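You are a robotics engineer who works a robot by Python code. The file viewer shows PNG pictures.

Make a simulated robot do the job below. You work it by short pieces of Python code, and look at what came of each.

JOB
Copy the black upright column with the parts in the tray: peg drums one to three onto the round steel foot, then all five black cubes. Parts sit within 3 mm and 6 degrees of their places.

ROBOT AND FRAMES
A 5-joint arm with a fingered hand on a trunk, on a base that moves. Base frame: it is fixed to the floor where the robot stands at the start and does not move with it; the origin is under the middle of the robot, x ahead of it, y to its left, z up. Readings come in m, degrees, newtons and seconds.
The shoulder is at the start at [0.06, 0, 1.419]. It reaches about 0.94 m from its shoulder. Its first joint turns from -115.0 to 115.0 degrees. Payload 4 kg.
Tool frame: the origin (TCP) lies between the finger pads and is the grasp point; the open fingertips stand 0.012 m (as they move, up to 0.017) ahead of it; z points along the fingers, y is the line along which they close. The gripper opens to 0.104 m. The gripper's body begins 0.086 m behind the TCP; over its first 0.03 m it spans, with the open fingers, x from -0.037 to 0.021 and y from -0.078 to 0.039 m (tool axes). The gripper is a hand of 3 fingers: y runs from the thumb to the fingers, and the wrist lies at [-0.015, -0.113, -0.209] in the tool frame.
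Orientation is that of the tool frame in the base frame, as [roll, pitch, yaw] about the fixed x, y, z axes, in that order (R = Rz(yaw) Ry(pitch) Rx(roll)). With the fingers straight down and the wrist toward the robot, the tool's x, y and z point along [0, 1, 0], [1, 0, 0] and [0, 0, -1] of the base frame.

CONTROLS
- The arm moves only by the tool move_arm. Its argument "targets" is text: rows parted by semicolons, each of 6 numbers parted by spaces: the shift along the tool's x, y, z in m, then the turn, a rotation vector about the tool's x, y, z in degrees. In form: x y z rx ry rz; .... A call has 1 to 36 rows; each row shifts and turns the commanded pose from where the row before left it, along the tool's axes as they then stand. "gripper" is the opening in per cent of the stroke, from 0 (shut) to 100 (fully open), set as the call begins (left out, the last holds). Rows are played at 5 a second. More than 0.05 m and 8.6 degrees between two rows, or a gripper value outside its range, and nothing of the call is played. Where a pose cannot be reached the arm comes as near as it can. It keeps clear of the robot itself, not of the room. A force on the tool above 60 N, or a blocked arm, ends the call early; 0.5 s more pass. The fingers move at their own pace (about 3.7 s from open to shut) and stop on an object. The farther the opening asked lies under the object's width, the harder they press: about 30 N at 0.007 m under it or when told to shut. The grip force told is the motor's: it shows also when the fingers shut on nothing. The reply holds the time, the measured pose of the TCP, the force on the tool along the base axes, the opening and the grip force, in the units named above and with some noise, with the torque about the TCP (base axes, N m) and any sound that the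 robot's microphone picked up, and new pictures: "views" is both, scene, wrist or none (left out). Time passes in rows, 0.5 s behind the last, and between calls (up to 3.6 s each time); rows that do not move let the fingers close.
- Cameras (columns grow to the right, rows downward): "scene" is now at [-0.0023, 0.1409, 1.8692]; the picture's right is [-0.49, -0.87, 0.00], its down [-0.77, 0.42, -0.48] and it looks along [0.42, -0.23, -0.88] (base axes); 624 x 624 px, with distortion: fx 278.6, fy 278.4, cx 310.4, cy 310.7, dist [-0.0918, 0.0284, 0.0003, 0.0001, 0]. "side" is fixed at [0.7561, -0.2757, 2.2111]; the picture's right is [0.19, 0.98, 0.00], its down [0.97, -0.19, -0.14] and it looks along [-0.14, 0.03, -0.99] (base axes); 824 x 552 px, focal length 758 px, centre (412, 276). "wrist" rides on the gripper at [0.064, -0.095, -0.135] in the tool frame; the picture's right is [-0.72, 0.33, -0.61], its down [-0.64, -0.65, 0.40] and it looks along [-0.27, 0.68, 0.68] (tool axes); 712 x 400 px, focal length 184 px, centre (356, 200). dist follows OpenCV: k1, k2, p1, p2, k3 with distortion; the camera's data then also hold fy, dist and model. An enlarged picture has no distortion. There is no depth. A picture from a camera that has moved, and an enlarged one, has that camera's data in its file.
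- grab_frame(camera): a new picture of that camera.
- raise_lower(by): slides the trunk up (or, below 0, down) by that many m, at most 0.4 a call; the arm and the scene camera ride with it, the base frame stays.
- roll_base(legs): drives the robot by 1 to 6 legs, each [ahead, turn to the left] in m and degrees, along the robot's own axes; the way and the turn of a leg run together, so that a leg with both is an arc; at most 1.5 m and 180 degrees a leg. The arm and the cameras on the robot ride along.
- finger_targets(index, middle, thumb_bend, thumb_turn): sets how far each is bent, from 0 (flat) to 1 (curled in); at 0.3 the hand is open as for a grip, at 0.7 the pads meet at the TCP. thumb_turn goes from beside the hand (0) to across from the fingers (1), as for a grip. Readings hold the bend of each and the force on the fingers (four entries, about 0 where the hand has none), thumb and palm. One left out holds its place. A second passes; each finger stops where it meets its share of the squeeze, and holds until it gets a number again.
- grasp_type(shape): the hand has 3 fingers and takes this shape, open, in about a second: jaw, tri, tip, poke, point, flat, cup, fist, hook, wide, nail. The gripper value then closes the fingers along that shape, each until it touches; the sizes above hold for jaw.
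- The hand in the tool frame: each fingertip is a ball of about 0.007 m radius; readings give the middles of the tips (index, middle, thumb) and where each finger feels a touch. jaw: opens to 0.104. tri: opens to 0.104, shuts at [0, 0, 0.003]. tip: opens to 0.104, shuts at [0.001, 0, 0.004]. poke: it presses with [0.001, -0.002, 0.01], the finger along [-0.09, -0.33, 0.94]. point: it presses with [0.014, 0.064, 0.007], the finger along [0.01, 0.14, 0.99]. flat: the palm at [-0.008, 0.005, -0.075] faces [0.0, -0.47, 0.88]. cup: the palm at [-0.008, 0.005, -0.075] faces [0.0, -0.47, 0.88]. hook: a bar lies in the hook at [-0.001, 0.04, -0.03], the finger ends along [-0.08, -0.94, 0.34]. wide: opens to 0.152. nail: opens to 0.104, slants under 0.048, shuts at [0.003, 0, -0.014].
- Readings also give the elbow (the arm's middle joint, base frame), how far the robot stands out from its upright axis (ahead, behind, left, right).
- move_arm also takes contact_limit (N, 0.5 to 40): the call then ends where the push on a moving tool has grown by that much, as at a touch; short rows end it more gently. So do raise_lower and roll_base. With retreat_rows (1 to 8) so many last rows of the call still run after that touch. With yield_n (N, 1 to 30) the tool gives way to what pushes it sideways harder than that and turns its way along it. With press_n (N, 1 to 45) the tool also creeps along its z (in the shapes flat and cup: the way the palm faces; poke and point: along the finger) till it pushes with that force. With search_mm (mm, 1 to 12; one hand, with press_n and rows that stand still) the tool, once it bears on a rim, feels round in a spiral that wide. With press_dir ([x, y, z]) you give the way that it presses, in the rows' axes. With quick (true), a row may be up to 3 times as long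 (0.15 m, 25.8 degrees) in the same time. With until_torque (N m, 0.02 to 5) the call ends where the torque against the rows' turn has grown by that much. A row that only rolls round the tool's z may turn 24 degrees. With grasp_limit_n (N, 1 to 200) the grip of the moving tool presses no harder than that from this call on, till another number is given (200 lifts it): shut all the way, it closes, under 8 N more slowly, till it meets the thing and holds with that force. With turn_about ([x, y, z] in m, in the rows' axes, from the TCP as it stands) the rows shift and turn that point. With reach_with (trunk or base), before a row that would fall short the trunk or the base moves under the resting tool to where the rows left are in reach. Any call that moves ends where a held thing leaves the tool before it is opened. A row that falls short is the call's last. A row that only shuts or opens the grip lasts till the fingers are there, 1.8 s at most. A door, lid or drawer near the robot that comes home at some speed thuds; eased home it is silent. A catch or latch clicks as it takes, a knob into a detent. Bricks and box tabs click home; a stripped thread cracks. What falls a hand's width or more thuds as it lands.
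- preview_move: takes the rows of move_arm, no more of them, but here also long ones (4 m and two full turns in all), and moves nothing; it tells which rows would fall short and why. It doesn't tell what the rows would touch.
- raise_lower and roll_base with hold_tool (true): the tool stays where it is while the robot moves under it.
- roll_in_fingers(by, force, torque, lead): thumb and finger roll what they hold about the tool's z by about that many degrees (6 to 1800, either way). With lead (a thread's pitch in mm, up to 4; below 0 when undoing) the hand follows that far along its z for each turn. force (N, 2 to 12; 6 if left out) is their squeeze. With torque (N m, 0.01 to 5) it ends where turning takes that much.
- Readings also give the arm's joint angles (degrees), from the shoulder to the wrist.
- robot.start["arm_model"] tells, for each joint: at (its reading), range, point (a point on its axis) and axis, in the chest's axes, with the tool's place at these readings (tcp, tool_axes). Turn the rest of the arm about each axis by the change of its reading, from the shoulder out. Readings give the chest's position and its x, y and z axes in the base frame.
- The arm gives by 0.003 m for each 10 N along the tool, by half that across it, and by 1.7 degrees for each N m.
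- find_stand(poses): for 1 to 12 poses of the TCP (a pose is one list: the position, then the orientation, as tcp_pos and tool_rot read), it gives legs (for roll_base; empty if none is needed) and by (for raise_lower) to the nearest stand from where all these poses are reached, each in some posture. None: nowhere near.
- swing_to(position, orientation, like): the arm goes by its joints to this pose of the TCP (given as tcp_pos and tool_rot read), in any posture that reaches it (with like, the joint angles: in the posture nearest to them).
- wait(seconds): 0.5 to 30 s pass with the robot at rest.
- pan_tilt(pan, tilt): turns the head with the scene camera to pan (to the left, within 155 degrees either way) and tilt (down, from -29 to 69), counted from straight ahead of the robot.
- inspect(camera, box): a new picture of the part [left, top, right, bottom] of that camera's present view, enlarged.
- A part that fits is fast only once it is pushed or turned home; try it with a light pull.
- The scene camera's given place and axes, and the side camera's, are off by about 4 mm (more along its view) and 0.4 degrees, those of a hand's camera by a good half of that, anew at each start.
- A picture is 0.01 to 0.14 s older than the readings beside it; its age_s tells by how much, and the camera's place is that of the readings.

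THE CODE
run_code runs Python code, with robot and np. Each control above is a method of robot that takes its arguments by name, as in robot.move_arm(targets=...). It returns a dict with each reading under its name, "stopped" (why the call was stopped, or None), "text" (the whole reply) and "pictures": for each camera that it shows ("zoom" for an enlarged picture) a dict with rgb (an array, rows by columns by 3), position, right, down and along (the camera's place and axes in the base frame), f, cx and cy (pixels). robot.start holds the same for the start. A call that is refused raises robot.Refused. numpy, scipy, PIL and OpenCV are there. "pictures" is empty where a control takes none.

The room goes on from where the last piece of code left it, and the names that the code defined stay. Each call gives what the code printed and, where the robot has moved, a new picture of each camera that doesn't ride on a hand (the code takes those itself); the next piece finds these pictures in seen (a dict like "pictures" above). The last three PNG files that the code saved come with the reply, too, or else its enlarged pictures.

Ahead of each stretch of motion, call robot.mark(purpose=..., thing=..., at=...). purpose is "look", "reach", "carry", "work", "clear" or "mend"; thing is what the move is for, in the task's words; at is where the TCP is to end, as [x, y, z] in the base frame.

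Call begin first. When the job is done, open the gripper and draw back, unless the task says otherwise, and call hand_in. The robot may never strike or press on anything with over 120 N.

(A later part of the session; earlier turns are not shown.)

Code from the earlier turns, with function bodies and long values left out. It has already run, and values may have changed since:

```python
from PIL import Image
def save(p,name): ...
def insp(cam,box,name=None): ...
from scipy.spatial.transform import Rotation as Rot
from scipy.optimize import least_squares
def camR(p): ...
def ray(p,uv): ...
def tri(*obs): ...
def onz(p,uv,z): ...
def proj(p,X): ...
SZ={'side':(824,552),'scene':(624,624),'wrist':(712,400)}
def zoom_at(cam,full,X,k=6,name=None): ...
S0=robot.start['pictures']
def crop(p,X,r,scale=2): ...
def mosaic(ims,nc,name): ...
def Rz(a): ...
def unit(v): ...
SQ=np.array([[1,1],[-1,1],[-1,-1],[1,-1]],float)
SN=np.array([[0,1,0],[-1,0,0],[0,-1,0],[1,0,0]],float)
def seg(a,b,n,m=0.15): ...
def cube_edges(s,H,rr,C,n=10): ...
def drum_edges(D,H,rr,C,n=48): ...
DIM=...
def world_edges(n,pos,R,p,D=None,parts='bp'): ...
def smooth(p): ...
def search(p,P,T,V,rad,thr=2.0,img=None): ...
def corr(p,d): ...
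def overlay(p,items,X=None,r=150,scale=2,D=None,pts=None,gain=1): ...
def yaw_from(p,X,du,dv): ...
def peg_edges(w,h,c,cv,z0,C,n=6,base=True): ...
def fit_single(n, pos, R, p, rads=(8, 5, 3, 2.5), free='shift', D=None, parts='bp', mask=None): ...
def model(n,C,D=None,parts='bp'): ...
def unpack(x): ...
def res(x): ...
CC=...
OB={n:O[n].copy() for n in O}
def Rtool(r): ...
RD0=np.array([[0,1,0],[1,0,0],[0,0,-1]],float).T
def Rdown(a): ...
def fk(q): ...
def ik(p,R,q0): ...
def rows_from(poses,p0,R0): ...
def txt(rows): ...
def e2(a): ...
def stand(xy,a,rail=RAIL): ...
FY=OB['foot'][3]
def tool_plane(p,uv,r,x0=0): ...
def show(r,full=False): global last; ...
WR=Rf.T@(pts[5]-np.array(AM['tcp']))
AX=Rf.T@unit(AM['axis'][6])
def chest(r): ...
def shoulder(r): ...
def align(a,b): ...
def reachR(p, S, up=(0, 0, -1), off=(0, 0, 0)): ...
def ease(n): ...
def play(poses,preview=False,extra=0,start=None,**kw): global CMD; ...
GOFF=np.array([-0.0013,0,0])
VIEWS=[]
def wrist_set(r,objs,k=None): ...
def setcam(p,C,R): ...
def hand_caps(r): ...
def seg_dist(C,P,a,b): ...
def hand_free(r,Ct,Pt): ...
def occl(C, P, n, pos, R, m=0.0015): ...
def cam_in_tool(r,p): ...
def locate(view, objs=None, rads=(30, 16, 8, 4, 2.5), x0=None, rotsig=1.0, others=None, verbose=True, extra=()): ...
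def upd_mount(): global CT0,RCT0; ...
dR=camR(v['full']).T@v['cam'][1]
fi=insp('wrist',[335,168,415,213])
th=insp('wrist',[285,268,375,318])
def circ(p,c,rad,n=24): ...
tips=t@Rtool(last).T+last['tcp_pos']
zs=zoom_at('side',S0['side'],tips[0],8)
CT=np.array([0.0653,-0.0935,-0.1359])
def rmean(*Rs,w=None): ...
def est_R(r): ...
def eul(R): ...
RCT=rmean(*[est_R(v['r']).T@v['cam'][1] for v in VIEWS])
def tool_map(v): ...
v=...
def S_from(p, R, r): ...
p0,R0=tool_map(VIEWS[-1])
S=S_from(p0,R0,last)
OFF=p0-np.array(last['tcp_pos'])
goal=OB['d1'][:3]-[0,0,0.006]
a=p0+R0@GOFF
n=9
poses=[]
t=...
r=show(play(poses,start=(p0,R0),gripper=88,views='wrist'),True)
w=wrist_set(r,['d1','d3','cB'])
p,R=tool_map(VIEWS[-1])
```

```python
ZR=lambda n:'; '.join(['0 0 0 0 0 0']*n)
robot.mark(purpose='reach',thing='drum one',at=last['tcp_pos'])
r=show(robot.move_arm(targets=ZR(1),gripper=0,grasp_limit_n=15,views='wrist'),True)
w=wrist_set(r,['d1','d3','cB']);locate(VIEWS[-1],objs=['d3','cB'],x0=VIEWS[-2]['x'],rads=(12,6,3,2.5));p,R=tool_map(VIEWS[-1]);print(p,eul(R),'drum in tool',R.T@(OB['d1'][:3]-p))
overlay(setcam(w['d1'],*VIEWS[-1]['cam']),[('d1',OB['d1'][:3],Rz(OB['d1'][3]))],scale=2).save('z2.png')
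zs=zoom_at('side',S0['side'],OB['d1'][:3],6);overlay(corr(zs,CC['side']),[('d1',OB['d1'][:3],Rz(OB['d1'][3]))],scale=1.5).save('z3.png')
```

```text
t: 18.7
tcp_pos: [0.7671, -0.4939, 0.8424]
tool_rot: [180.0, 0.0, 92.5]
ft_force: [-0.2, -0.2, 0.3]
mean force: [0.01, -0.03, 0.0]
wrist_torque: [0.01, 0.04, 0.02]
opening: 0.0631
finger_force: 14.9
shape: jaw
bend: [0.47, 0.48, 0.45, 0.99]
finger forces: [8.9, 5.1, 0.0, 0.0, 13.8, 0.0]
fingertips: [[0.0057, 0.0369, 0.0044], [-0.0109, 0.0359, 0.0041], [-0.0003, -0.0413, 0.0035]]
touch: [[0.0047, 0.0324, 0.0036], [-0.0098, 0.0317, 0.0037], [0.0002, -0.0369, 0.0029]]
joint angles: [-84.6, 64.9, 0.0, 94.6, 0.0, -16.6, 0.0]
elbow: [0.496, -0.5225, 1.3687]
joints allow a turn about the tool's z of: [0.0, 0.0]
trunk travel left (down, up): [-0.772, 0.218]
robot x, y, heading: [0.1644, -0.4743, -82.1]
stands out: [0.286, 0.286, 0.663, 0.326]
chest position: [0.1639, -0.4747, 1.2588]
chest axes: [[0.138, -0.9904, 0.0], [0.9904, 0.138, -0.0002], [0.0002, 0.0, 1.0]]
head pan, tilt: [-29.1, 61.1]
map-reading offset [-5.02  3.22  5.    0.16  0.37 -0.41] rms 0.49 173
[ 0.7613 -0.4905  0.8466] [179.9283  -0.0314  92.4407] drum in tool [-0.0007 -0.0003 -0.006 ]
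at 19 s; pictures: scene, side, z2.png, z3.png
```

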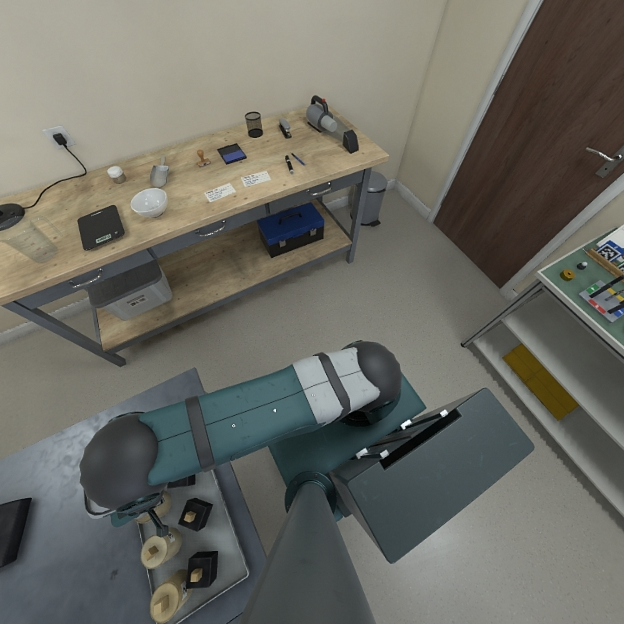

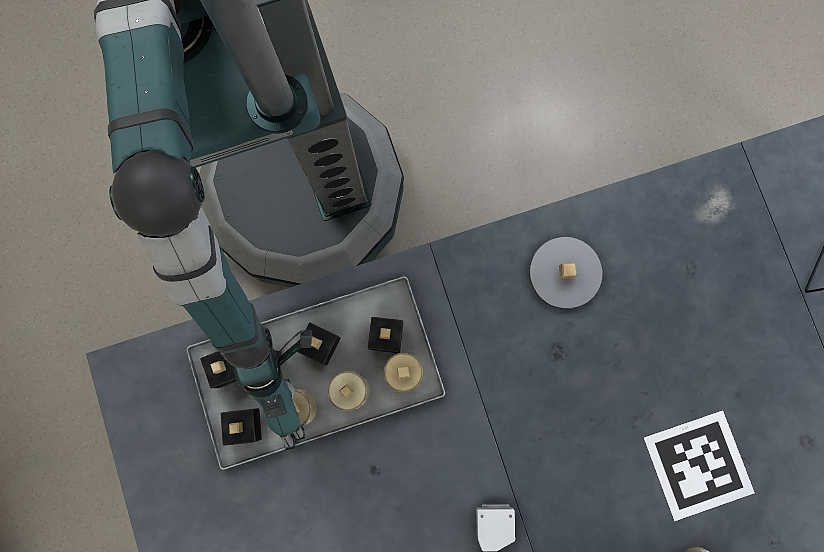

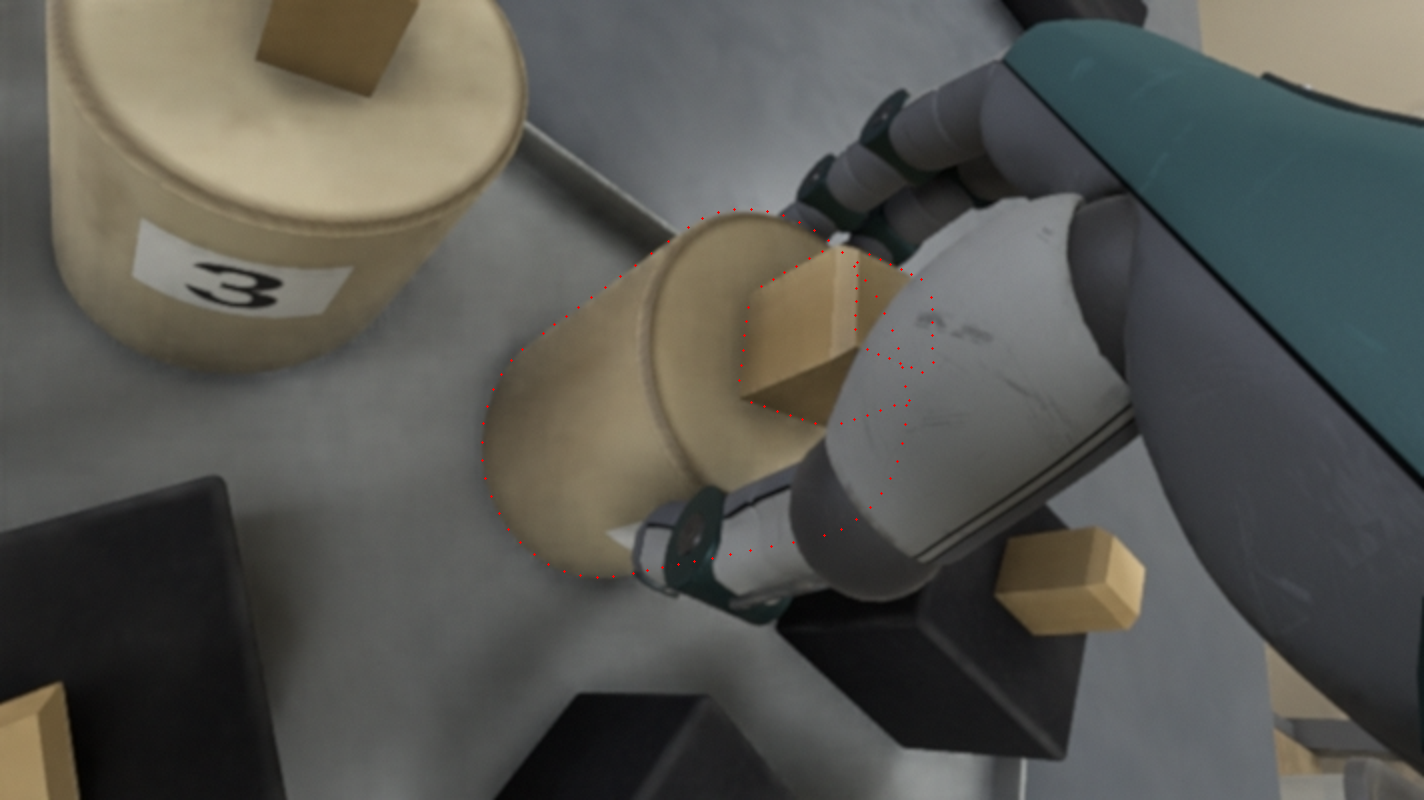

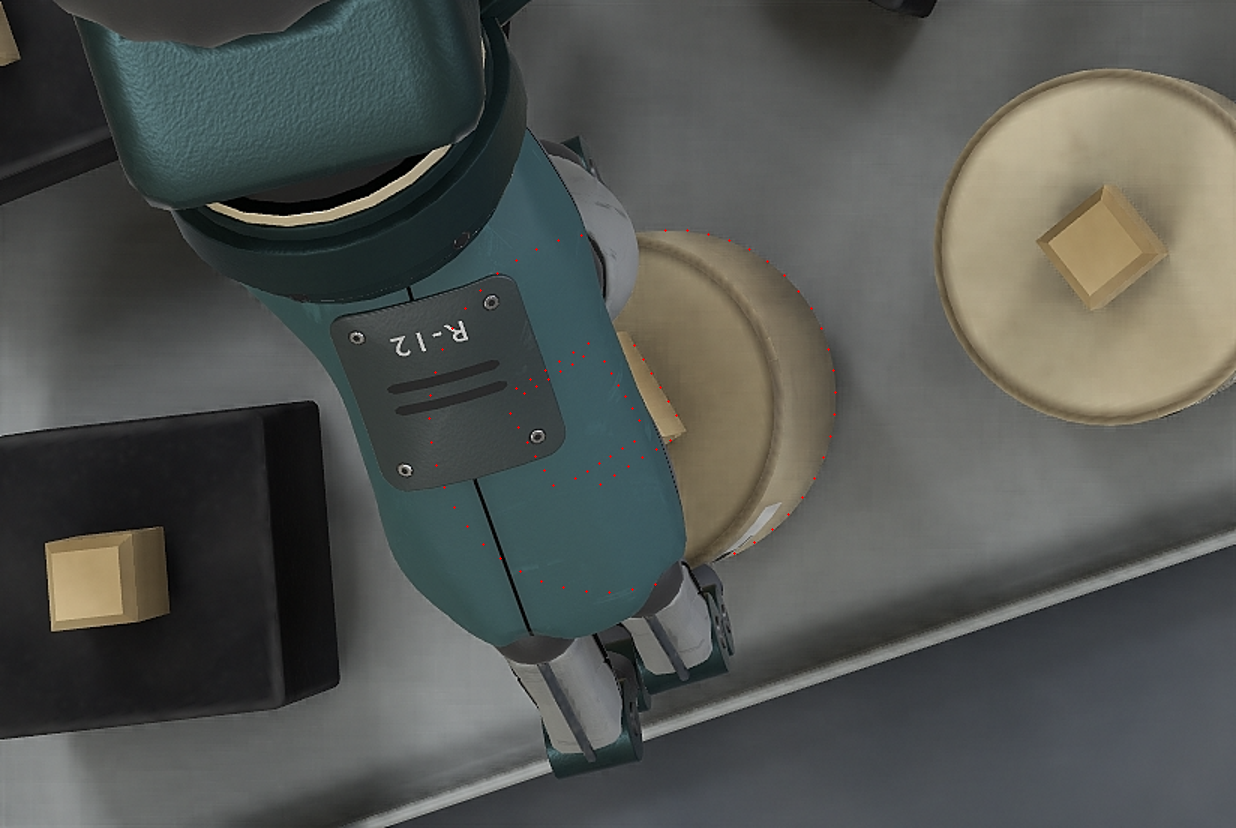

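```python
def peg_edges(w,h,c,cv,z0,C,n=6,base=True):
    r0=np.c_[SQ*w/2,np.full(4,z0)];r1=np.c_[SQ*w/2,np.full(4,z0+h-cv)];r2=np.c_[SQ*(w/2-c),np.full(4,z0+h)]
    fs=[SN[i]@unit(C-r1[i]) for i in range(4)];fc=[unit(SN[i]*cv+np.array([0,0,c]))@unit(C-r1[i]) for i in range(4)];ft=unit(C-r2[0])[2]
    P=[];T=[];V=[]
    def add(a,b,v,k=n):
        p,t=seg(a,b,k);P.append(p);T.append(t);V.append(np.full(k,bool(v)))
    for i in range(4):
        j=(i+1)%4
        add(r2[i],r2[j],(ft>0.1 and (fc[i]<0 or fc[i]>0.36)) or (ft<0 and fc[i]>0.2))
        add(r1[i],r1[j],fs[i]<0 and fc[i]>0.0)
        add(r0[i],r0[j],base and fs[i]>0.0 and ft>0.05,10)
        add(r0[j],r1[j],((fs[i]>0)!=(fs[j]>0) or min(fs[i],fs[j])>0.15) and abs(ft)<0.95)
    return np.vstack(P),np.vstack(T),np.concatenate(V)
def peg_occl(C,P,n,pos,R,m=0.001):
    if n=='cE': return np.zeros(len(P),bool)
    w=DIM['wf'] if n=='foot' else DIM['w'+n[1]] if n[0]=='d' else DIM['w3']
    c=R.T@(C-pos);Q=(P-pos)@R;u=unit(c-Q);X=Q[:,None]+np.linspace(0.002,0.1,99)[None,:,None]*u[:,None]
    body=np.abs(Q[:,:2]).max(1)>w/2+0.003
    return body&((np.abs(X[...,:2]).max(-1)<w/2+m)&(X[...,2]<DIM['ph']+m)&(X[...,2]>0)).any(1)
def arm_free(r,pt,Rt,C,P):
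    Ct=Rt.T@(C-pt);Pt=(P-pt)@Rt;ok=hand_free(r,Ct,Pt)
    el=Rt.T@(np.array(r['elbow'])-np.array(r['tcp_pos']));c,h=chest(r);sh=Rt.T@(np.r_[shoulder(r),c[2]]-np.array(r['tcp_pos']))
    for a,b,rad in [(np.array([-0.015,-0.05,-0.125]),WR,0.043),(WR,el,0.055),(el,sh,0.06),(CT,np.array([0.0,-0.07,-0.16]),0.018)]: ok&=seg_dist(Ct,Pt,a,b)>rad
    return ok
def fit_part(n,pos,R,views,rads=(12,6,3,2.5),sp=3.0,sr=3.0,verbose=True,parts='bp'):
    x=np.zeros(6);pos=np.array(pos,float);sg=np.r_[np.broadcast_to(sp,3),np.broadcast_to(sr,3)]
    def pose(x): return pos+x[:3]*1e-3,Rot.from_rotvec(np.radians(x[3:])).as_matrix()@R
    for rad in rads:
        pp,RR=pose(x);Ms=[]
        for p,mask in views:
            smooth(p);P,T,V=world_edges(n,pp,RR,p,parts=parts);V=V&mask(P)&~peg_occl(p['position'],P,n,pp,RR)
            q,nn,ok=search(p,P,T,V,rad,thr=0.8);Ms.append((p,(P[ok]-pp)@RR,q[ok],nn[ok]))
        def f(x):
            pp,RR=pose(x);e=np.concatenate([np.sum((proj(p,Q@RR.T+pp)-q)*nn,1) for p,Q,q,nn in Ms]);s=max(rad/4,0.7)
            return np.r_[np.sign(e)*s*np.sqrt(np.log1p((e/s)**2)),x/sg*rad*0.6]
        o=least_squares(f,x);x=o.x
    sd=np.sqrt(np.diag(np.linalg.inv(o.jac.T@o.jac)))
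    if verbose: print(n,'change',x.round(2),'sd',sd.round(2),'rms %.2f'%np.sqrt(np.mean(o.fun**2)),[len(m[1]) for m in Ms])
    return pose(x)
def zoom_fit(cam,full,P,margin=1.25):
    uv=proj(full,P);W,H=SZ[cam];lo,hi=uv.min(0),uv.max(0);k=float(np.clip(min(W/(hi-lo)[0],H/(hi-lo)[1])/margin,1,6));u,v=(lo+hi)/2;w,h=W/k,H/k
    l=min(max(u-w/2,0),W-w);t=min(max(v-h/2,0),H-h);p=insp(cam,[l,t,l+w,t+h]);p['cam']=cam;return p
SIDE=corr(S0['side'],CC['side'])
def look(r,objs,held=None,x0=None,rads=(20,10,5,2.5),rotsig=0.3):
    # wrist pictures of resting parts -> tool pose in the map
    global V_,OFF
    full=r['pictures'].get('wrist') if r.get('pictures') else None
    if full is None: full=robot.grab_frame(camera='wrist')['pictures']['wrist']
    Rt=rmean(est_R(r),camR(full)@RCT0.T,w=[2,1]);g=setcam(full,np.array(r['tcp_pos'])+OFF+Rt@CT,Rt@RCT)
    z={n:zoom_fit('wrist',g,world_edges(n,OB[n][:3],Rz(OB[n][3]),g)[0],1.4) for n in objs}
    v=dict(r={a:b for a,b in r.items() if a!='pictures'},full=g,raw=full,z=z)
    ex=[(held,RCT.T@(HELD[0]-CT),RCT.T@HELD[1])] if held else []
    locate(v,rads=rads,rotsig=rotsig,others=[m for m in OB if m!=held],extra=ex,x0=x0);V_=v;VIEWS.append(v)
    p,R=tool_map(v);OFF=p-np.array(r['tcp_pos']);print('tool in map',p,eul(R).round(2),'OFF',(OFF*1e3).round(1));return p,R
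def ims_look(v=None,scale=1):
    v=v or V_;return [overlay(setcam(p,*v['cam']),[(n,OB[n][:3],Rz(OB[n][3]))],scale=scale,gain=1.3) for n,p in v['z'].items()]
def in_hand(n,use_side=True,rads=(14,7,4,2.5),sp=2.0,sr=2.0):
    global HELD
    v=V_;r=v['r'];pt,Rt=tool_map(v);C,R=v['cam'];pos,Ro=pt+Rt@HELD[0],Rt@HELD[1];g=setcam(v['full'],C,R)
    a=setcam(zoom_fit('wrist',g,world_edges(n,pos,Ro,g)[0],1.15),C,R);views=[(a,lambda P:hand_free(r,CT,(P-pt)@Rt))]
    b=corr(zoom_at('side',SIDE,pos-[0,0,0.03],6),CC['side'])
    if use_side: views.append((b,lambda P:arm_free(r,pt,Rt,b['position'],P)))
    pos,Ro=fit_part(n,pos,Ro,views,rads=rads,sp=sp,sr=sr);HELD=(Rt.T@(pos-pt),Rt.T@Ro);v['held']=(n,a,b,HELD)
    print('held: in tool',(HELD[0]*1e3).round(1),'rot in tool',eul(RD0@HELD[1]).round(2),'| world',pos,eul(Ro).round(2))
    return [overlay(a,[(n,pos,Ro)],scale=1,gain=1.3),overlay(b,[(n,pos,Ro)],X=pos-[0,0,0.03],r=200,scale=1,gain=1.3)]
CT=np.array([0.0653,-0.0942,-0.1359]);upd_mount()
RCT=rmean(*[est_R(v['r']).T@v['cam'][1] for v in VIEWS])
p0,R0=tool_map(VIEWS[-1]);OFF=p0-np.array(last['tcp_pos']);HELD=(R0.T@(OB['d1'][:3]-p0),R0.T@Rz(OB['d1'][3]));V_=VIEWS[-1]
i0=in_hand('d1')
poses=[(p0+[0,0,0.14*t],R0) for t in ease(10)]
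robot.mark(purpose='carry',thing='drum one',at=[0.61,0.054,0.85])
r=show(play(poses,start=(p0,R0),views='wrist'),True)
look(r,['d3','cB','cA'],held='d1');i1=in_hand('d1')
mosaic(i0+i1+ims_look(),2,'z2.png')
```

```text
d1 change [ 0.62 -0.4  -0.88  0.26  0.4   0.06] sd [0.35 0.16 0.42 0.09 0.21 0.79] rms 0.40 [55, 22]
held: in tool [-1.2 -0.4 -5.1] rot in tool [ 0.38  0.34 18.75] | world [ 0.7617 -0.4916  0.8517] [ 0.39  0.28 21.22]
t: 21.2
tcp_pos: [0.7651, -0.4921, 0.9805]
tool_rot: [180.0, 0.0, 92.5]
ft_force: [0.6, 0.1, -1.8]
wrist_torque: [0.01, 0.0, 0.03]
opening: 0.0624
finger_force: 14.6
shape: jaw
bend: [0.47, 0.48, 0.45, 1.0]
finger forces: [9.5, 5.6, 0.1, 0.1, 15.0, 0.0]
fingertips: [[0.006, 0.0358, 0.0035], [-0.0109, 0.0359, 0.0041], [-0.0003, -0.0413, 0.0035]]
touch: [[0.0052, 0.032, 0.0038], [-0.0099, 0.0304, 0.0038], [-0.0011, -0.0368, 0.0033]]
joint angles: [-84.7, 44.8, 0.0, 104.0, 0.0, -5.9, 0.0]
elbow: [0.4358, -0.5203, 1.4739]
joints allow a turn about the tool's z of: [0.0, 0.0]
trunk travel left (down, up): [-0.772, 0.218]
robot x, y, heading: [0.1644, -0.4743, -82.1]
stands out: [0.286, 0.286, 0.662, 0.326]
chest position: [0.1641, -0.4747, 1.2588]
chest axes: [[0.138, -0.9904, 0.0], [0.9904, 0.138, -0.0005], [0.0004, 0.0, 1.0]]
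head pan, tilt: [-29.0, 61.1]
map-reading offset [ 1.37 -1.    0.28 -0.04  0.05 -0.01] rms 0.41 321
tool in map [ 0.7613 -0.4897  0.9849] [-179.96    0.01   92.55] OFF [-3.8  2.4  4.4]
d1 change [-0.61 -0.36  0.23  0.05 -0.12  0.45] sd [0.33 0.15 0.4  0.09 0.21 0.78] rms 0.37 [53, 22]
held: in tool [-1.5 -1.  -5.4] rot in tool [ 0.38  0.22 19.2 ] | world [ 0.7603 -0.4912  0.9902] [ 0.38  0.26 21.75]
at 21 s; pictures: scene, side, z2.png
```

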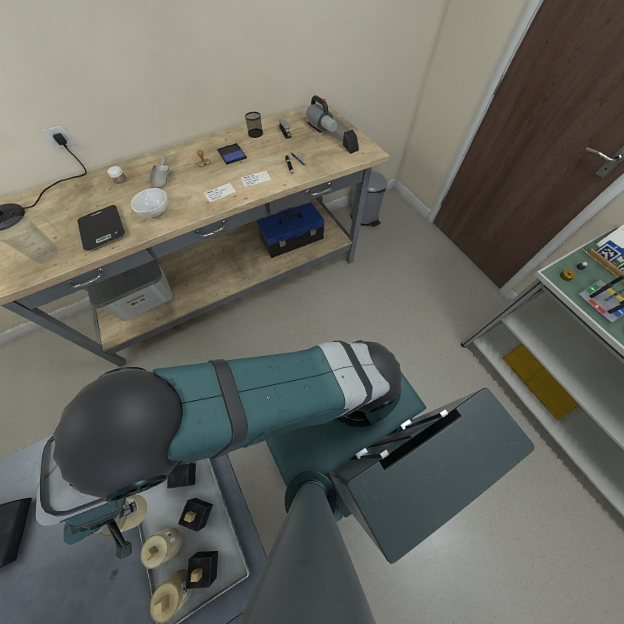

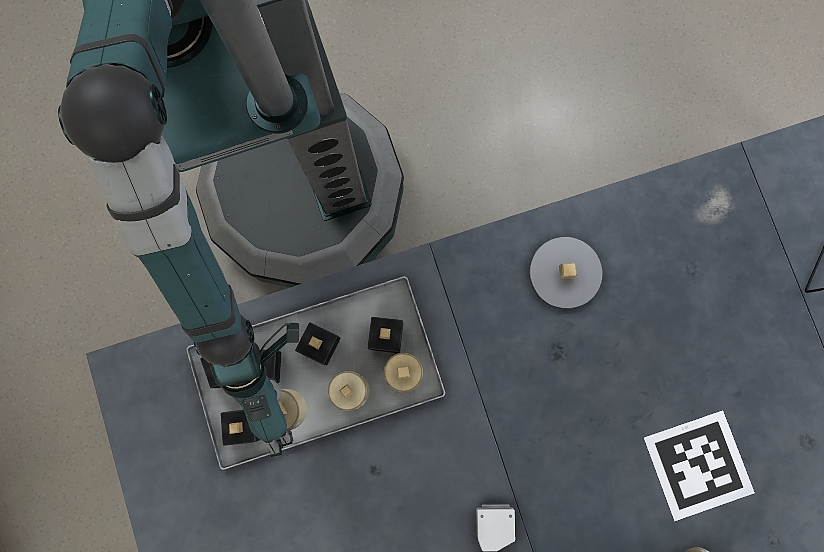

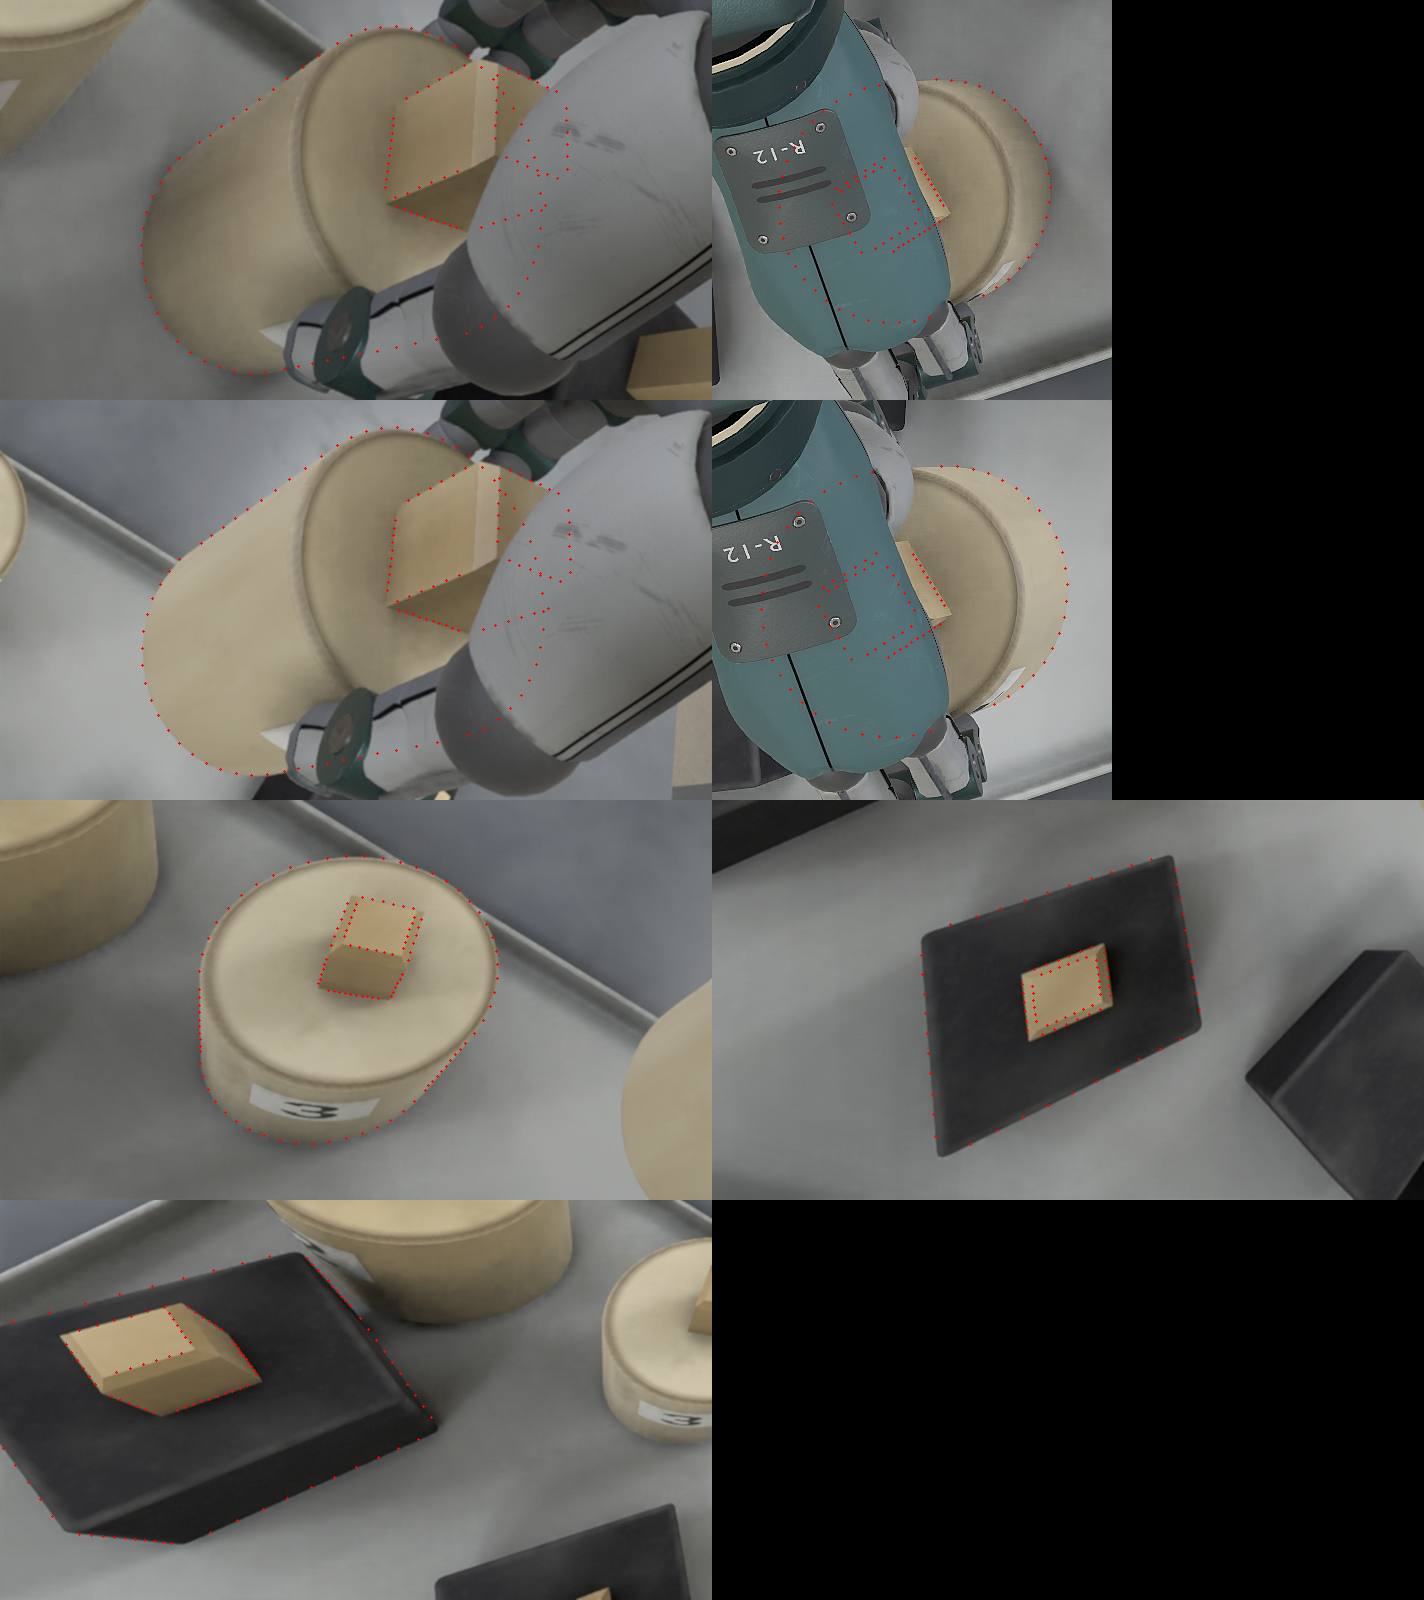

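```python
from scipy.optimize import brentq
def HH(n): return DIM['H'] if n[0]=='d' else DIM['sh']
def held_pose(n,bottom,S):
    up=HELD[1][:,2];off=HELD[0]-up*HH(n);return reachR(bottom,S,up=up,off=off)
def wrap90(a): return (a+45)%90-45
def roll_for_place(n,tgt,yaw,S,h):
    f=lambda d:eul(held_pose(n,tgt,S+d*e2(h))[1]@HELD[1])[2]-yaw
    return brentq(f,-1.3,1.0)
HELD=(np.array([-1.3,-0.7,-5.5])*1e-3,RD0.T@Rot.from_euler('xyz',[0.2,0.15,18.9],degrees=True).as_matrix())
p0,R0=tool_map(V_);S=S_from(p0,R0,last);c,h=chest(last)
d=roll_for_place('d1',OB['foot'][:3],FY,S,h);print(d,h)
robot.mark(purpose='carry',thing='drum one',at=[0.611,0.054,0.85])
b0=last['robot x, y, heading']
r=show(robot.roll_base(legs=[[float(d),0]]),True)
b1=last['robot x, y, heading'];print('rolled',(np.array(b1[:2])-b0[:2])@e2(h),(np.array(b1[:2])-b0[:2])@e2(h+90))
save(robot.grab_frame(camera='wrist')['pictures']['wrist'],'z1.png')
```

```text
-0.8683875470342086 -82.06761381246106
t: 25.9
tcp_pos: [0.6441, 0.3682, 0.9802]
tool_rot: [179.9, 0.0, 92.8]
ft_force: [0.6, 0.1, -1.9]
wrist_torque: [0.0, -0.02, 0.01]
opening: 0.0624
finger_force: 15.0
shape: jaw
bend: [0.47, 0.48, 0.45, 1.0]
finger forces: [9.3, 5.6, 0.0, 0.0, 15.0, 0.0]
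fingertips: [[0.006, 0.0358, 0.0035], [-0.0109, 0.0359, 0.0041], [-0.0003, -0.0413, 0.0035]]
touch: [[0.0055, 0.0319, 0.0042], [-0.0095, 0.0314, 0.0041], [-0.0004, -0.0366, 0.003]]
joint angles: [-84.7, 44.8, 0.0, 104.0, 0.0, -5.9, 0.0]
elbow: [0.3156, 0.3385, 1.4736]
trunk travel left (down, up): [-0.772, 0.218]
robot x, y, heading: [0.0431, 0.3841, -81.9]
stands out: [0.286, 0.286, 0.662, 0.326]
chest position: [0.0419, 0.3849, 1.2597]
chest axes: [[0.1408, -0.99, -0.0004], [0.99, 0.1408, -0.0004], [0.0005, -0.0003, 1.0]]
head pan, tilt: [-29.0, 61.1]
rolled -0.8669264327333968 -0.0016763735106964967
at 26 s; pictures: scene, side, z1.png
```

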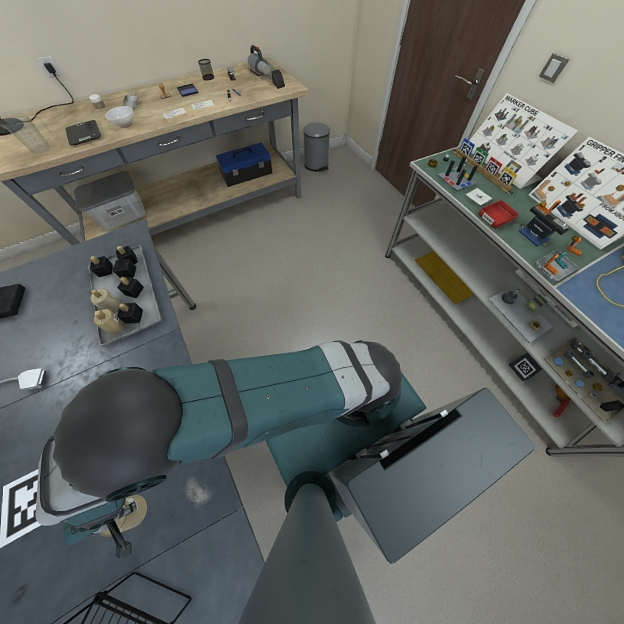

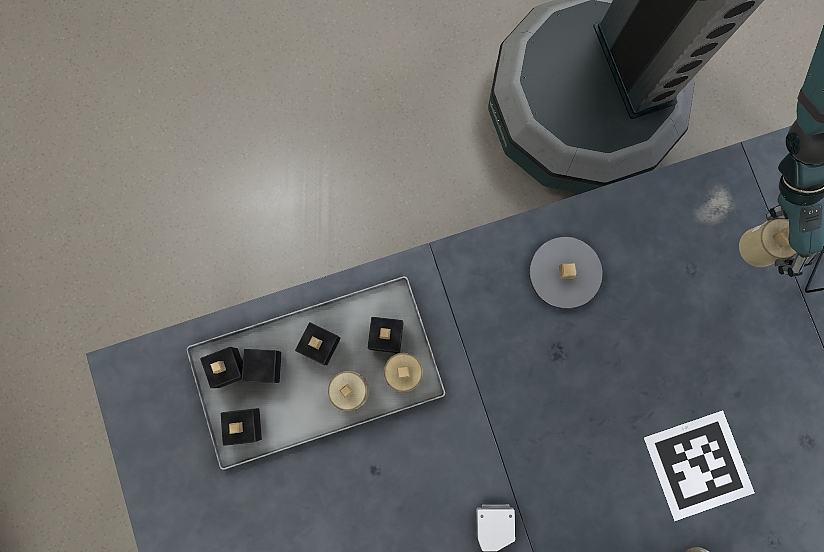

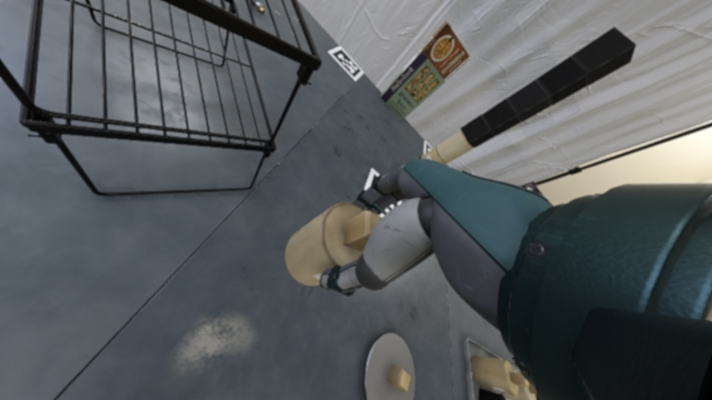

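```python
p0,R0=look(last,['foot'],held='d1',rotsig=0.1);S=S_from(p0,R0,last);print(S,shoulder(last)+OFF[:2])
def bottom_now(n,p,R): return p+R@(HELD[0]-HELD[1][:,2]*HH(n))
def sm(t): t=np.clip(t,0,1);return t*t*(3-2*t)
def polar_path(a,b,S,n,fxy=lambda t:sm(t),fz=lambda t:sm(t)):
    ra,rb=np.linalg.norm(a[:2]-S),np.linalg.norm(b[:2]-S);aa,ab=[np.degrees(np.arctan2(*(q[:2]-S)[::-1])) for q in (a,b)];out=[]
    for t in np.arange(1,n+1)/n:
        u=fxy(t);out.append(np.r_[S+(ra+(rb-ra)*u)*e2(aa+(ab-aa)*u),a[2]+(b[2]-a[2])*fz(t)])
    return out
goal=OB['foot'][:3]+[0,0,0.032+0.014]
poses=[held_pose('d1',q,S) for q in polar_path(bottom_now('d1',p0,R0),goal,S,15,fxy=lambda t:sm(t/0.9))]
print(eul(poses[-1][1]@HELD[1]))
robot.mark(purpose='carry',thing='drum one',at=[float(v) for v in poses[-1][0]-OFF-[0,0,0.046]])
r=show(play(poses,start=(p0,R0),views='wrist'),True)
p0,R0=look(r,['foot','tag'],held='d1',rotsig=0.15);i1=in_hand('d1');print('bottom - foot',(bottom_now('d1',p0,R0)-OB['foot'][:3])*1e3)
mosaic(i1+ims_look(),2,'z2.png')
```

```text
map-reading offset [ 3.4  -5.88 -0.71 -0.    0.    0.  ] rms 0.35 94
tool in map [0.6437 0.3647 0.9839] [179.96  -0.02  92.77] OFF [-0.4 -3.5  3.7]
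[0.05   0.3208] [0.0499 0.322 ]
[ 0.      0.     -7.6317]
t: 29.0
tcp_pos: [0.6093, 0.0602, 0.8967]
tool_rot: [179.7, 0.2, 63.4]
ft_force: [0.5, -0.4, -2.3]
wrist_torque: [-0.02, 0.01, 0.02]
opening: 0.062
finger_force: 15.3
shape: jaw
bend: [0.47, 0.48, 0.45, 0.99]
finger forces: [9.5, 5.8, 0.1, 0.1, 15.0, 0.0]
fingertips: [[0.006, 0.0358, 0.0035], [-0.0109, 0.0359, 0.0041], [-0.0003, -0.0413, 0.0035]]
touch: [[0.005, 0.0332, 0.0039], [-0.0094, 0.0308, 0.0046], [0.0001, -0.0364, 0.0032]]
joint angles: [-55.1, 58.4, 0.0, 94.5, 0.0, -10.1, -0.3]
elbow: [0.3271, 0.1847, 1.4052]
joints allow a turn about the tool's z of: [0.0, 0.0]
trunk travel left (down, up): [-0.772, 0.218]
robot x, y, heading: [0.0431, 0.384, -81.9]
stands out: [0.456, 0.286, 0.571, 0.326]
chest position: [0.042, 0.385, 1.2597]
chest axes: [[0.1408, -0.99, -0.0002], [0.99, 0.1408, -0.0005], [0.0005, -0.0001, 1.0]]
head pan, tilt: [-29.1, 61.1]
map-reading offset [-1.19  2.85  2.19  0.03 -0.05 -0.04] rms 0.51 75
tool in map [0.6077 0.0596 0.9026] [179.78   0.12  63.35] OFF [-1.6 -0.6  5.9]
d1 change [-0.45  0.42  0.07  0.44 -0.09  0.16] sd [0.15 0.17 0.22 0.13 0.12 0.83] rms 0.41 [53, 28]
held: in tool [-1.1 -1.3 -5.6] rot in tool [ 0.65  0.12 19.06] | world [0.6061 0.0592 0.9081] [ 0.47 -0.05 -7.59]
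bottom - foot [-0.5223  4.1182 48.1363]
at 29 s; pictures: scene, side, z2.png
```

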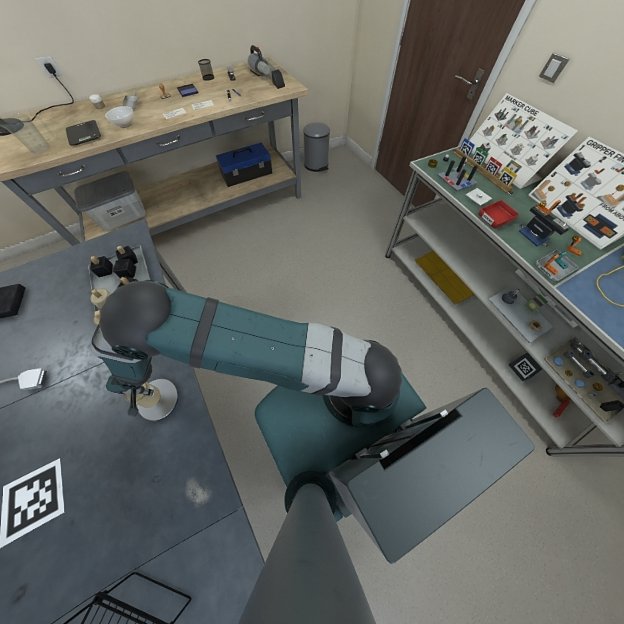

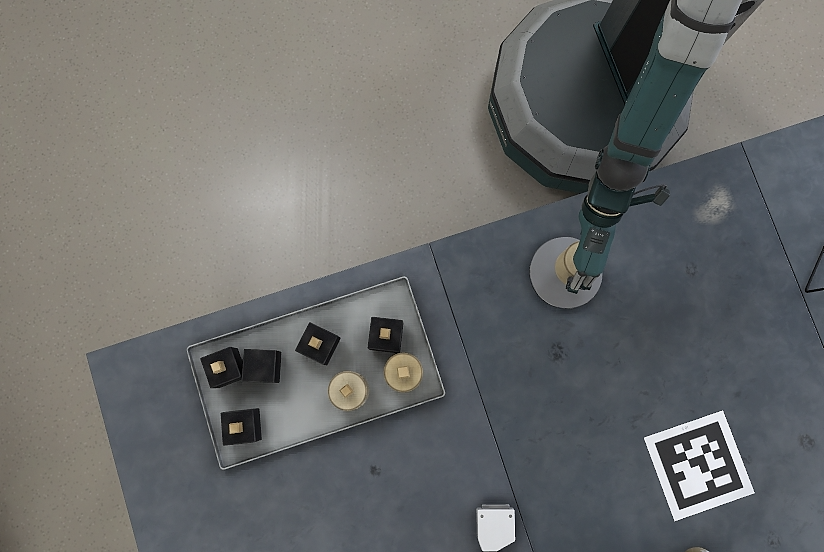

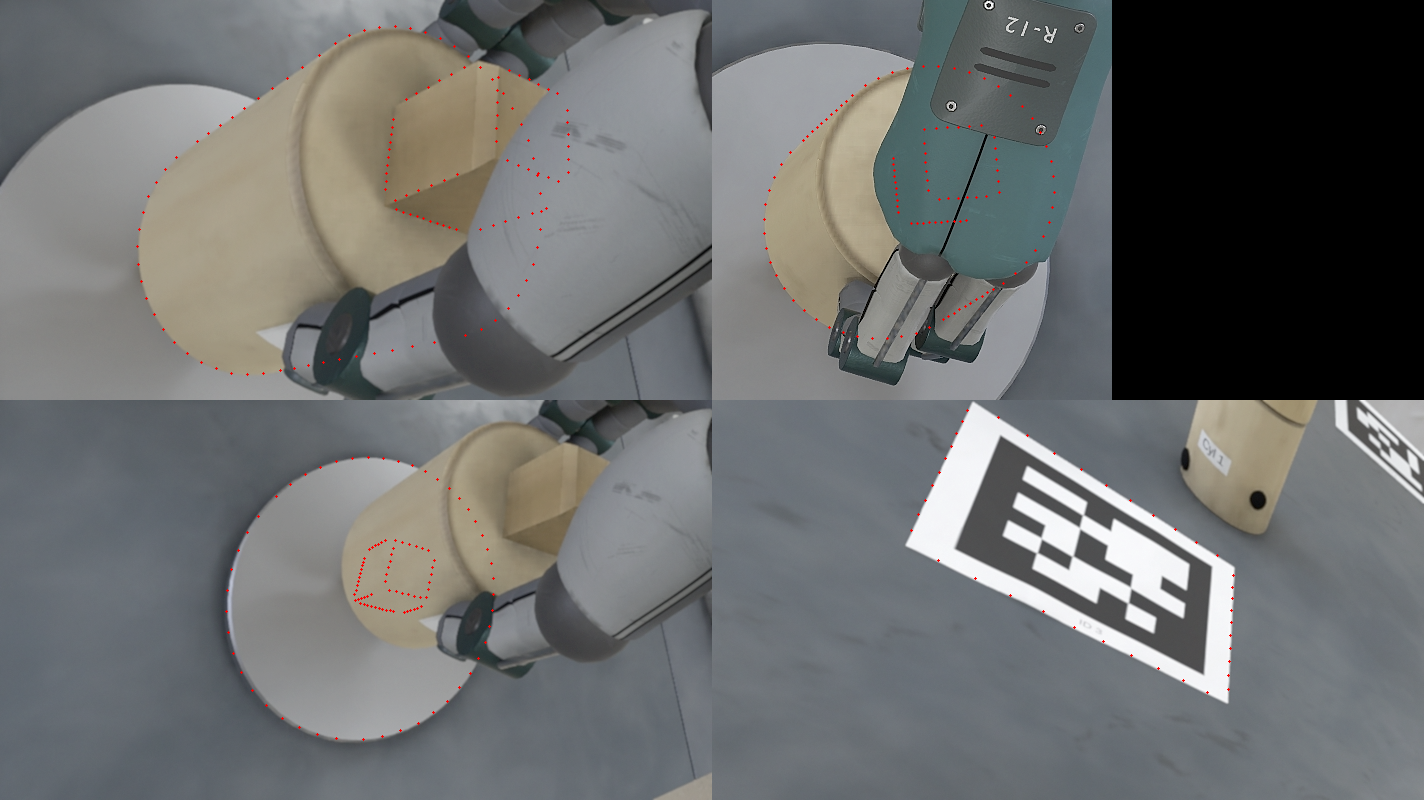

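```python
def scene_loc(objs,held=None,rads=(14,7,4,2.5)):
    full=corr(robot.grab_frame(camera='scene')['pictures']['scene'],CC['scene']);C0=full['position']+OFF*0;R0=camR(full)
    z={n:zoom_fit('scene',full,world_edges(n,OB[n][:3],Rz(OB[n][3]),full)[0],1.4) for n in objs};pt,Rt=tool_map(V_);r=V_['r'];x=np.zeros(6)
    def cam(x): return C0+x[:3]*1e-3,Rot.from_rotvec(np.radians(x[3:])).as_matrix()@R0
    for rad in rads:
        C,R=cam(x);Ms=[]
        for n in objs:
            p=setcam(z[n],C,R);P,T,V=world_edges(n,OB[n][:3],Rz(OB[n][3]),p);V=V&arm_free(r,pt,Rt,C,P)
            for m in OB:
                if m not in(n,'tag',held): V&=~occl(C,P,m,OB[m][:3],Rz(OB[m][3]))
            if held: V&=~occl(C,P,held,pt+Rt@HELD[0],Rt@HELD[1],0.002)
            q,nn,ok=search(p,P,T,V,rad,thr=1.0,img=z[n]);Ms.append((n,P[ok],q[ok],nn[ok]))
        def f(x):
            C,R=cam(x);e=np.concatenate([np.sum((proj(setcam(z[n],C,R),P)-q)*nn,1) for n,P,q,nn in Ms]);s=max(rad/4,0.7)
            return np.r_[np.sign(e)*s*np.sqrt(np.log1p((e/s)**2)),x/np.array([4,4,4,.3,.3,.3])*rad*0.4]
        o=least_squares(f,x);x=o.x
    print('scene',x.round(2),'rms %.2f'%np.sqrt(np.mean(o.fun**2)),[len(m[1]) for m in Ms]);return setcam(full,*cam(x)),{n:setcam(p,*cam(x)) for n,p in z.items()}
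sf,sz=scene_loc(['foot','tag','cC','cD'],held='d1')
n,a,b,_=V_['held'];pt,Rt=tool_map(V_);r=V_['r'];c_=sz['foot'];pos,Ro=pt+Rt@HELD[0],Rt@HELD[1]
va=(a,lambda P:hand_free(r,CT,(P-pt)@Rt));vb=(b,lambda P:arm_free(r,pt,Rt,b['position'],P));vc=(c_,lambda P:arm_free(r,pt,Rt,c_['position'],P))
for vs in ([va],[vb,vc],[va,vb,vc]):
    pp,RR=fit_part('d1',pos,Ro,vs,rads=(5,3,2.5));print((pp-RR[:,2]*DIM['H']-OB['foot'][:3])*1e3,eul(RR))
overlay(c_,[('d1',pp,RR),('foot',OB['foot'][:3],Rz(FY))],X=pos-[0,0,0.07],r=170,scale=3,gain=1.2).save('z1.png')
```

```text
scene [ 2.99 -0.73  1.8   0.09 -0.13 -0.01] rms 0.28 [38, 40, 120, 105]
d1 change [-0.03 -0.03 -0.09 -0.   -0.04  0.03] sd [0.37 0.47 0.69 0.24 0.2  0.91] rms 0.41 [53]
[-0.4994  4.0836 48.047 ] [ 0.4663 -0.0911 -7.5578]
d1 change [ 0.45 -0.14  0.88 -0.04  0.31  0.  ] sd [0.41 0.84 0.29 0.66 0.33 2.  ] rms 0.23 [29, 29]
[-0.5282  3.9176 49.0141] [ 0.3847  0.2461 -7.5857]
d1 change [-0.08  0.11  0.18 -0.1  -0.07  0.05] sd [0.15 0.17 0.22 0.13 0.12 0.92] rms 0.46 [53, 29, 29]
[-0.507   4.0841 48.3129] [ 0.3788 -0.1345 -7.5343]
at 29 s; pictures: z1.png
```

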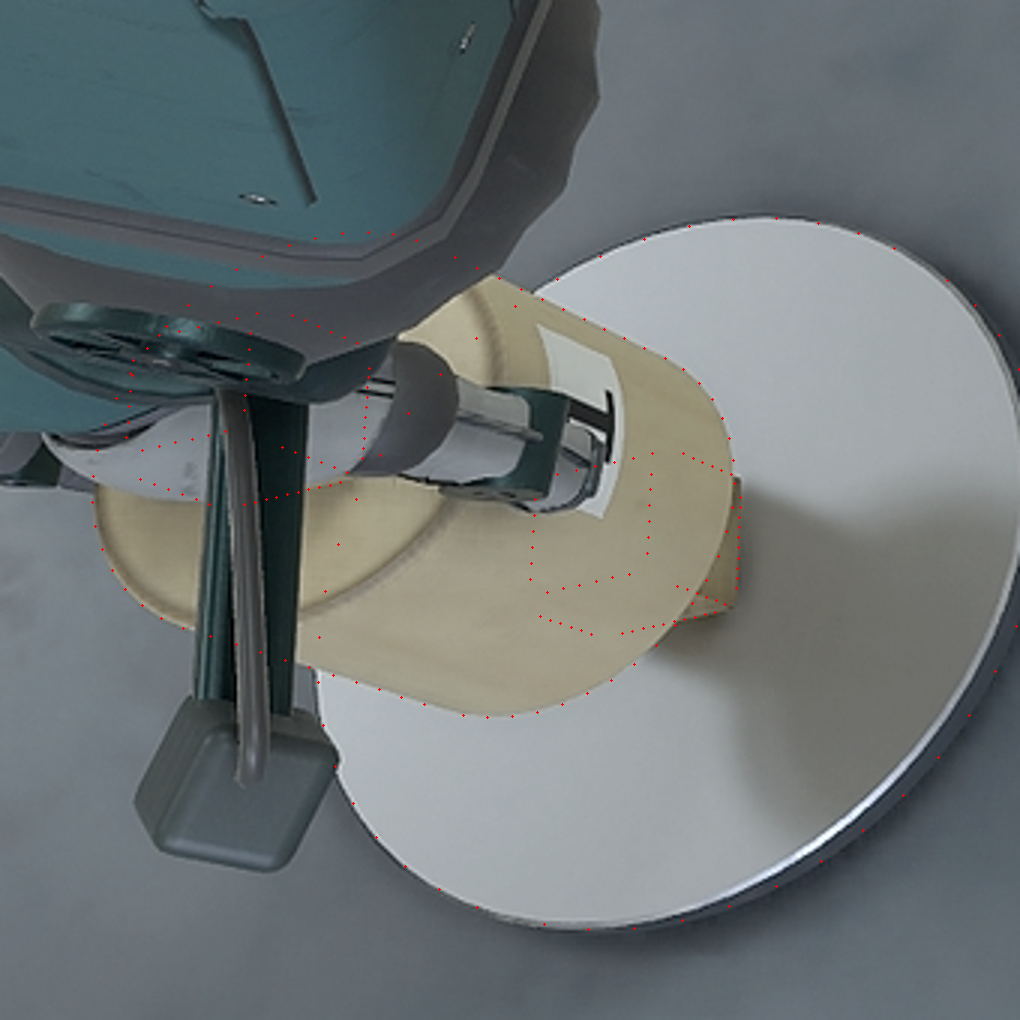

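```python
def insert(n,below,p0,R0,S,limit=6,over=0.0008,lead=0.004,tgt=None,label=None):
    tgt=OB[below][:3] if tgt is None else tgt;b=bottom_now(n,p0,R0);h0=b[2]-tgt[2];hp=0.032+lead
    n1=max(3,int(np.ceil((h0-hp)/0.004)));hs=list(np.linspace(h0,hp,n1+1)[1:])+[0.0335,0.031,0.0285,0.026,0.022,0.0175,0.013,0.009,0.0055,0.003,0.001,-over]
    Rg=held_pose(n,tgt,S)[1];rv=Rot.from_matrix(Rg@R0.T).as_rotvec();off=HELD[0]-HELD[1][:,2]*HH(n);poses=[]
    for i,hh in enumerate(hs):
        u=min(1,(i+1)/n1);u=1-(1-u)**2;R=Rot.from_rotvec(rv*u).as_matrix()@R0;q=np.r_[b[:2]+(tgt[:2]-b[:2])*u,tgt[2]+hh];poses.append((q-R@off,R))
    robot.mark(purpose='carry',thing=label or NAME[n],at=[float(v) for v in poses[-1][0]-OFF])
    print('yaw at goal',eul(Rg@HELD[1]).round(2))
    return show(play(poses,start=(p0,R0),contact_limit=limit,views='wrist'),True)
NAME={'d1':'drum one','d2':'drum two','d3':'drum three','cA':'first black cube','cB':'second black cube','cC':'third black cube','cD':'fourth black cube','cE':'fifth black cube'}
HELD=(Rt.T@(pp-pt),Rt.T@RR);p0,R0=tool_map(V_);S=S_from(p0,R0,last)
r=insert('d1','foot',p0,R0,S)
p0,R0=look(r,['foot','tag'],held='d1',rotsig=0.15);i1=in_hand('d1');print('bottom - foot',(bottom_now('d1',p0,R0)-OB['foot'][:3])*1e3)
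mosaic(i1+ims_look(),2,'z2.png')
```

```text
yaw at goal [ 0.    0.   -7.23]
t: 32.4
tcp_pos: [0.6097, 0.0569, 0.8482]
tool_rot: [179.8, 0.5, 63.7]
ft_force: [0.3, 0.4, 1.8]
wrist_torque: [0.0, 0.02, -0.03]
opening: 0.0617
finger_force: 15.1
shape: jaw
bend: [0.48, 0.48, 0.45, 0.99]
finger forces: [9.1, 5.4, 0.0, 0.0, 15.4, 0.1]
fingertips: [[0.006, 0.0358, 0.0035], [-0.0109, 0.0359, 0.0041], [-0.0003, -0.0413, 0.0035]]
touch: [[0.0049, 0.0316, 0.0035], [-0.0088, 0.0307, 0.0031], [0.0001, -0.0377, 0.0028]]
joint angles: [-54.9, 65.7, 0.0, 89.6, 0.0, -12.5, -0.9]
elbow: [0.3419, 0.1785, 1.3637]
joints allow a turn about the tool's z of: [0.0, 0.0]
trunk travel left (down, up): [-0.772, 0.218]
robot x, y, heading: [0.0431, 0.384, -81.9]
stands out: [0.459, 0.286, 0.572, 0.326]
chest position: [0.0415, 0.3852, 1.2598]
chest axes: [[0.1408, -0.99, 0.0], [0.99, 0.1408, -0.0001], [0.0001, 0.0001, 1.0]]
head pan, tilt: [-29.0, 61.1]
map-reading offset [ 0.46 -0.19  0.2   0.03 -0.05 -0.03] rms 0.56 62
tool in map [0.6086 0.0561 0.8543] [179.82   0.49  63.66] OFF [-1.1 -0.8  6.1]
d1 change [ 0.1  -0.46 -0.51  0.33  0.25 -0.4 ] sd [0.16 0.18 0.25 0.13 0.11 0.77] rms 0.41 [53, 28]
held: in tool [-1.4 -1.1 -5.2] rot in tool [ 0.85  0.33 18.72] | world [0.607  0.0554 0.8595] [ 0.33  0.32 -7.62]
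bottom - foot [-0.1251  0.2024 -0.4901]
at 32 s; pictures: scene, side, z2.png
```

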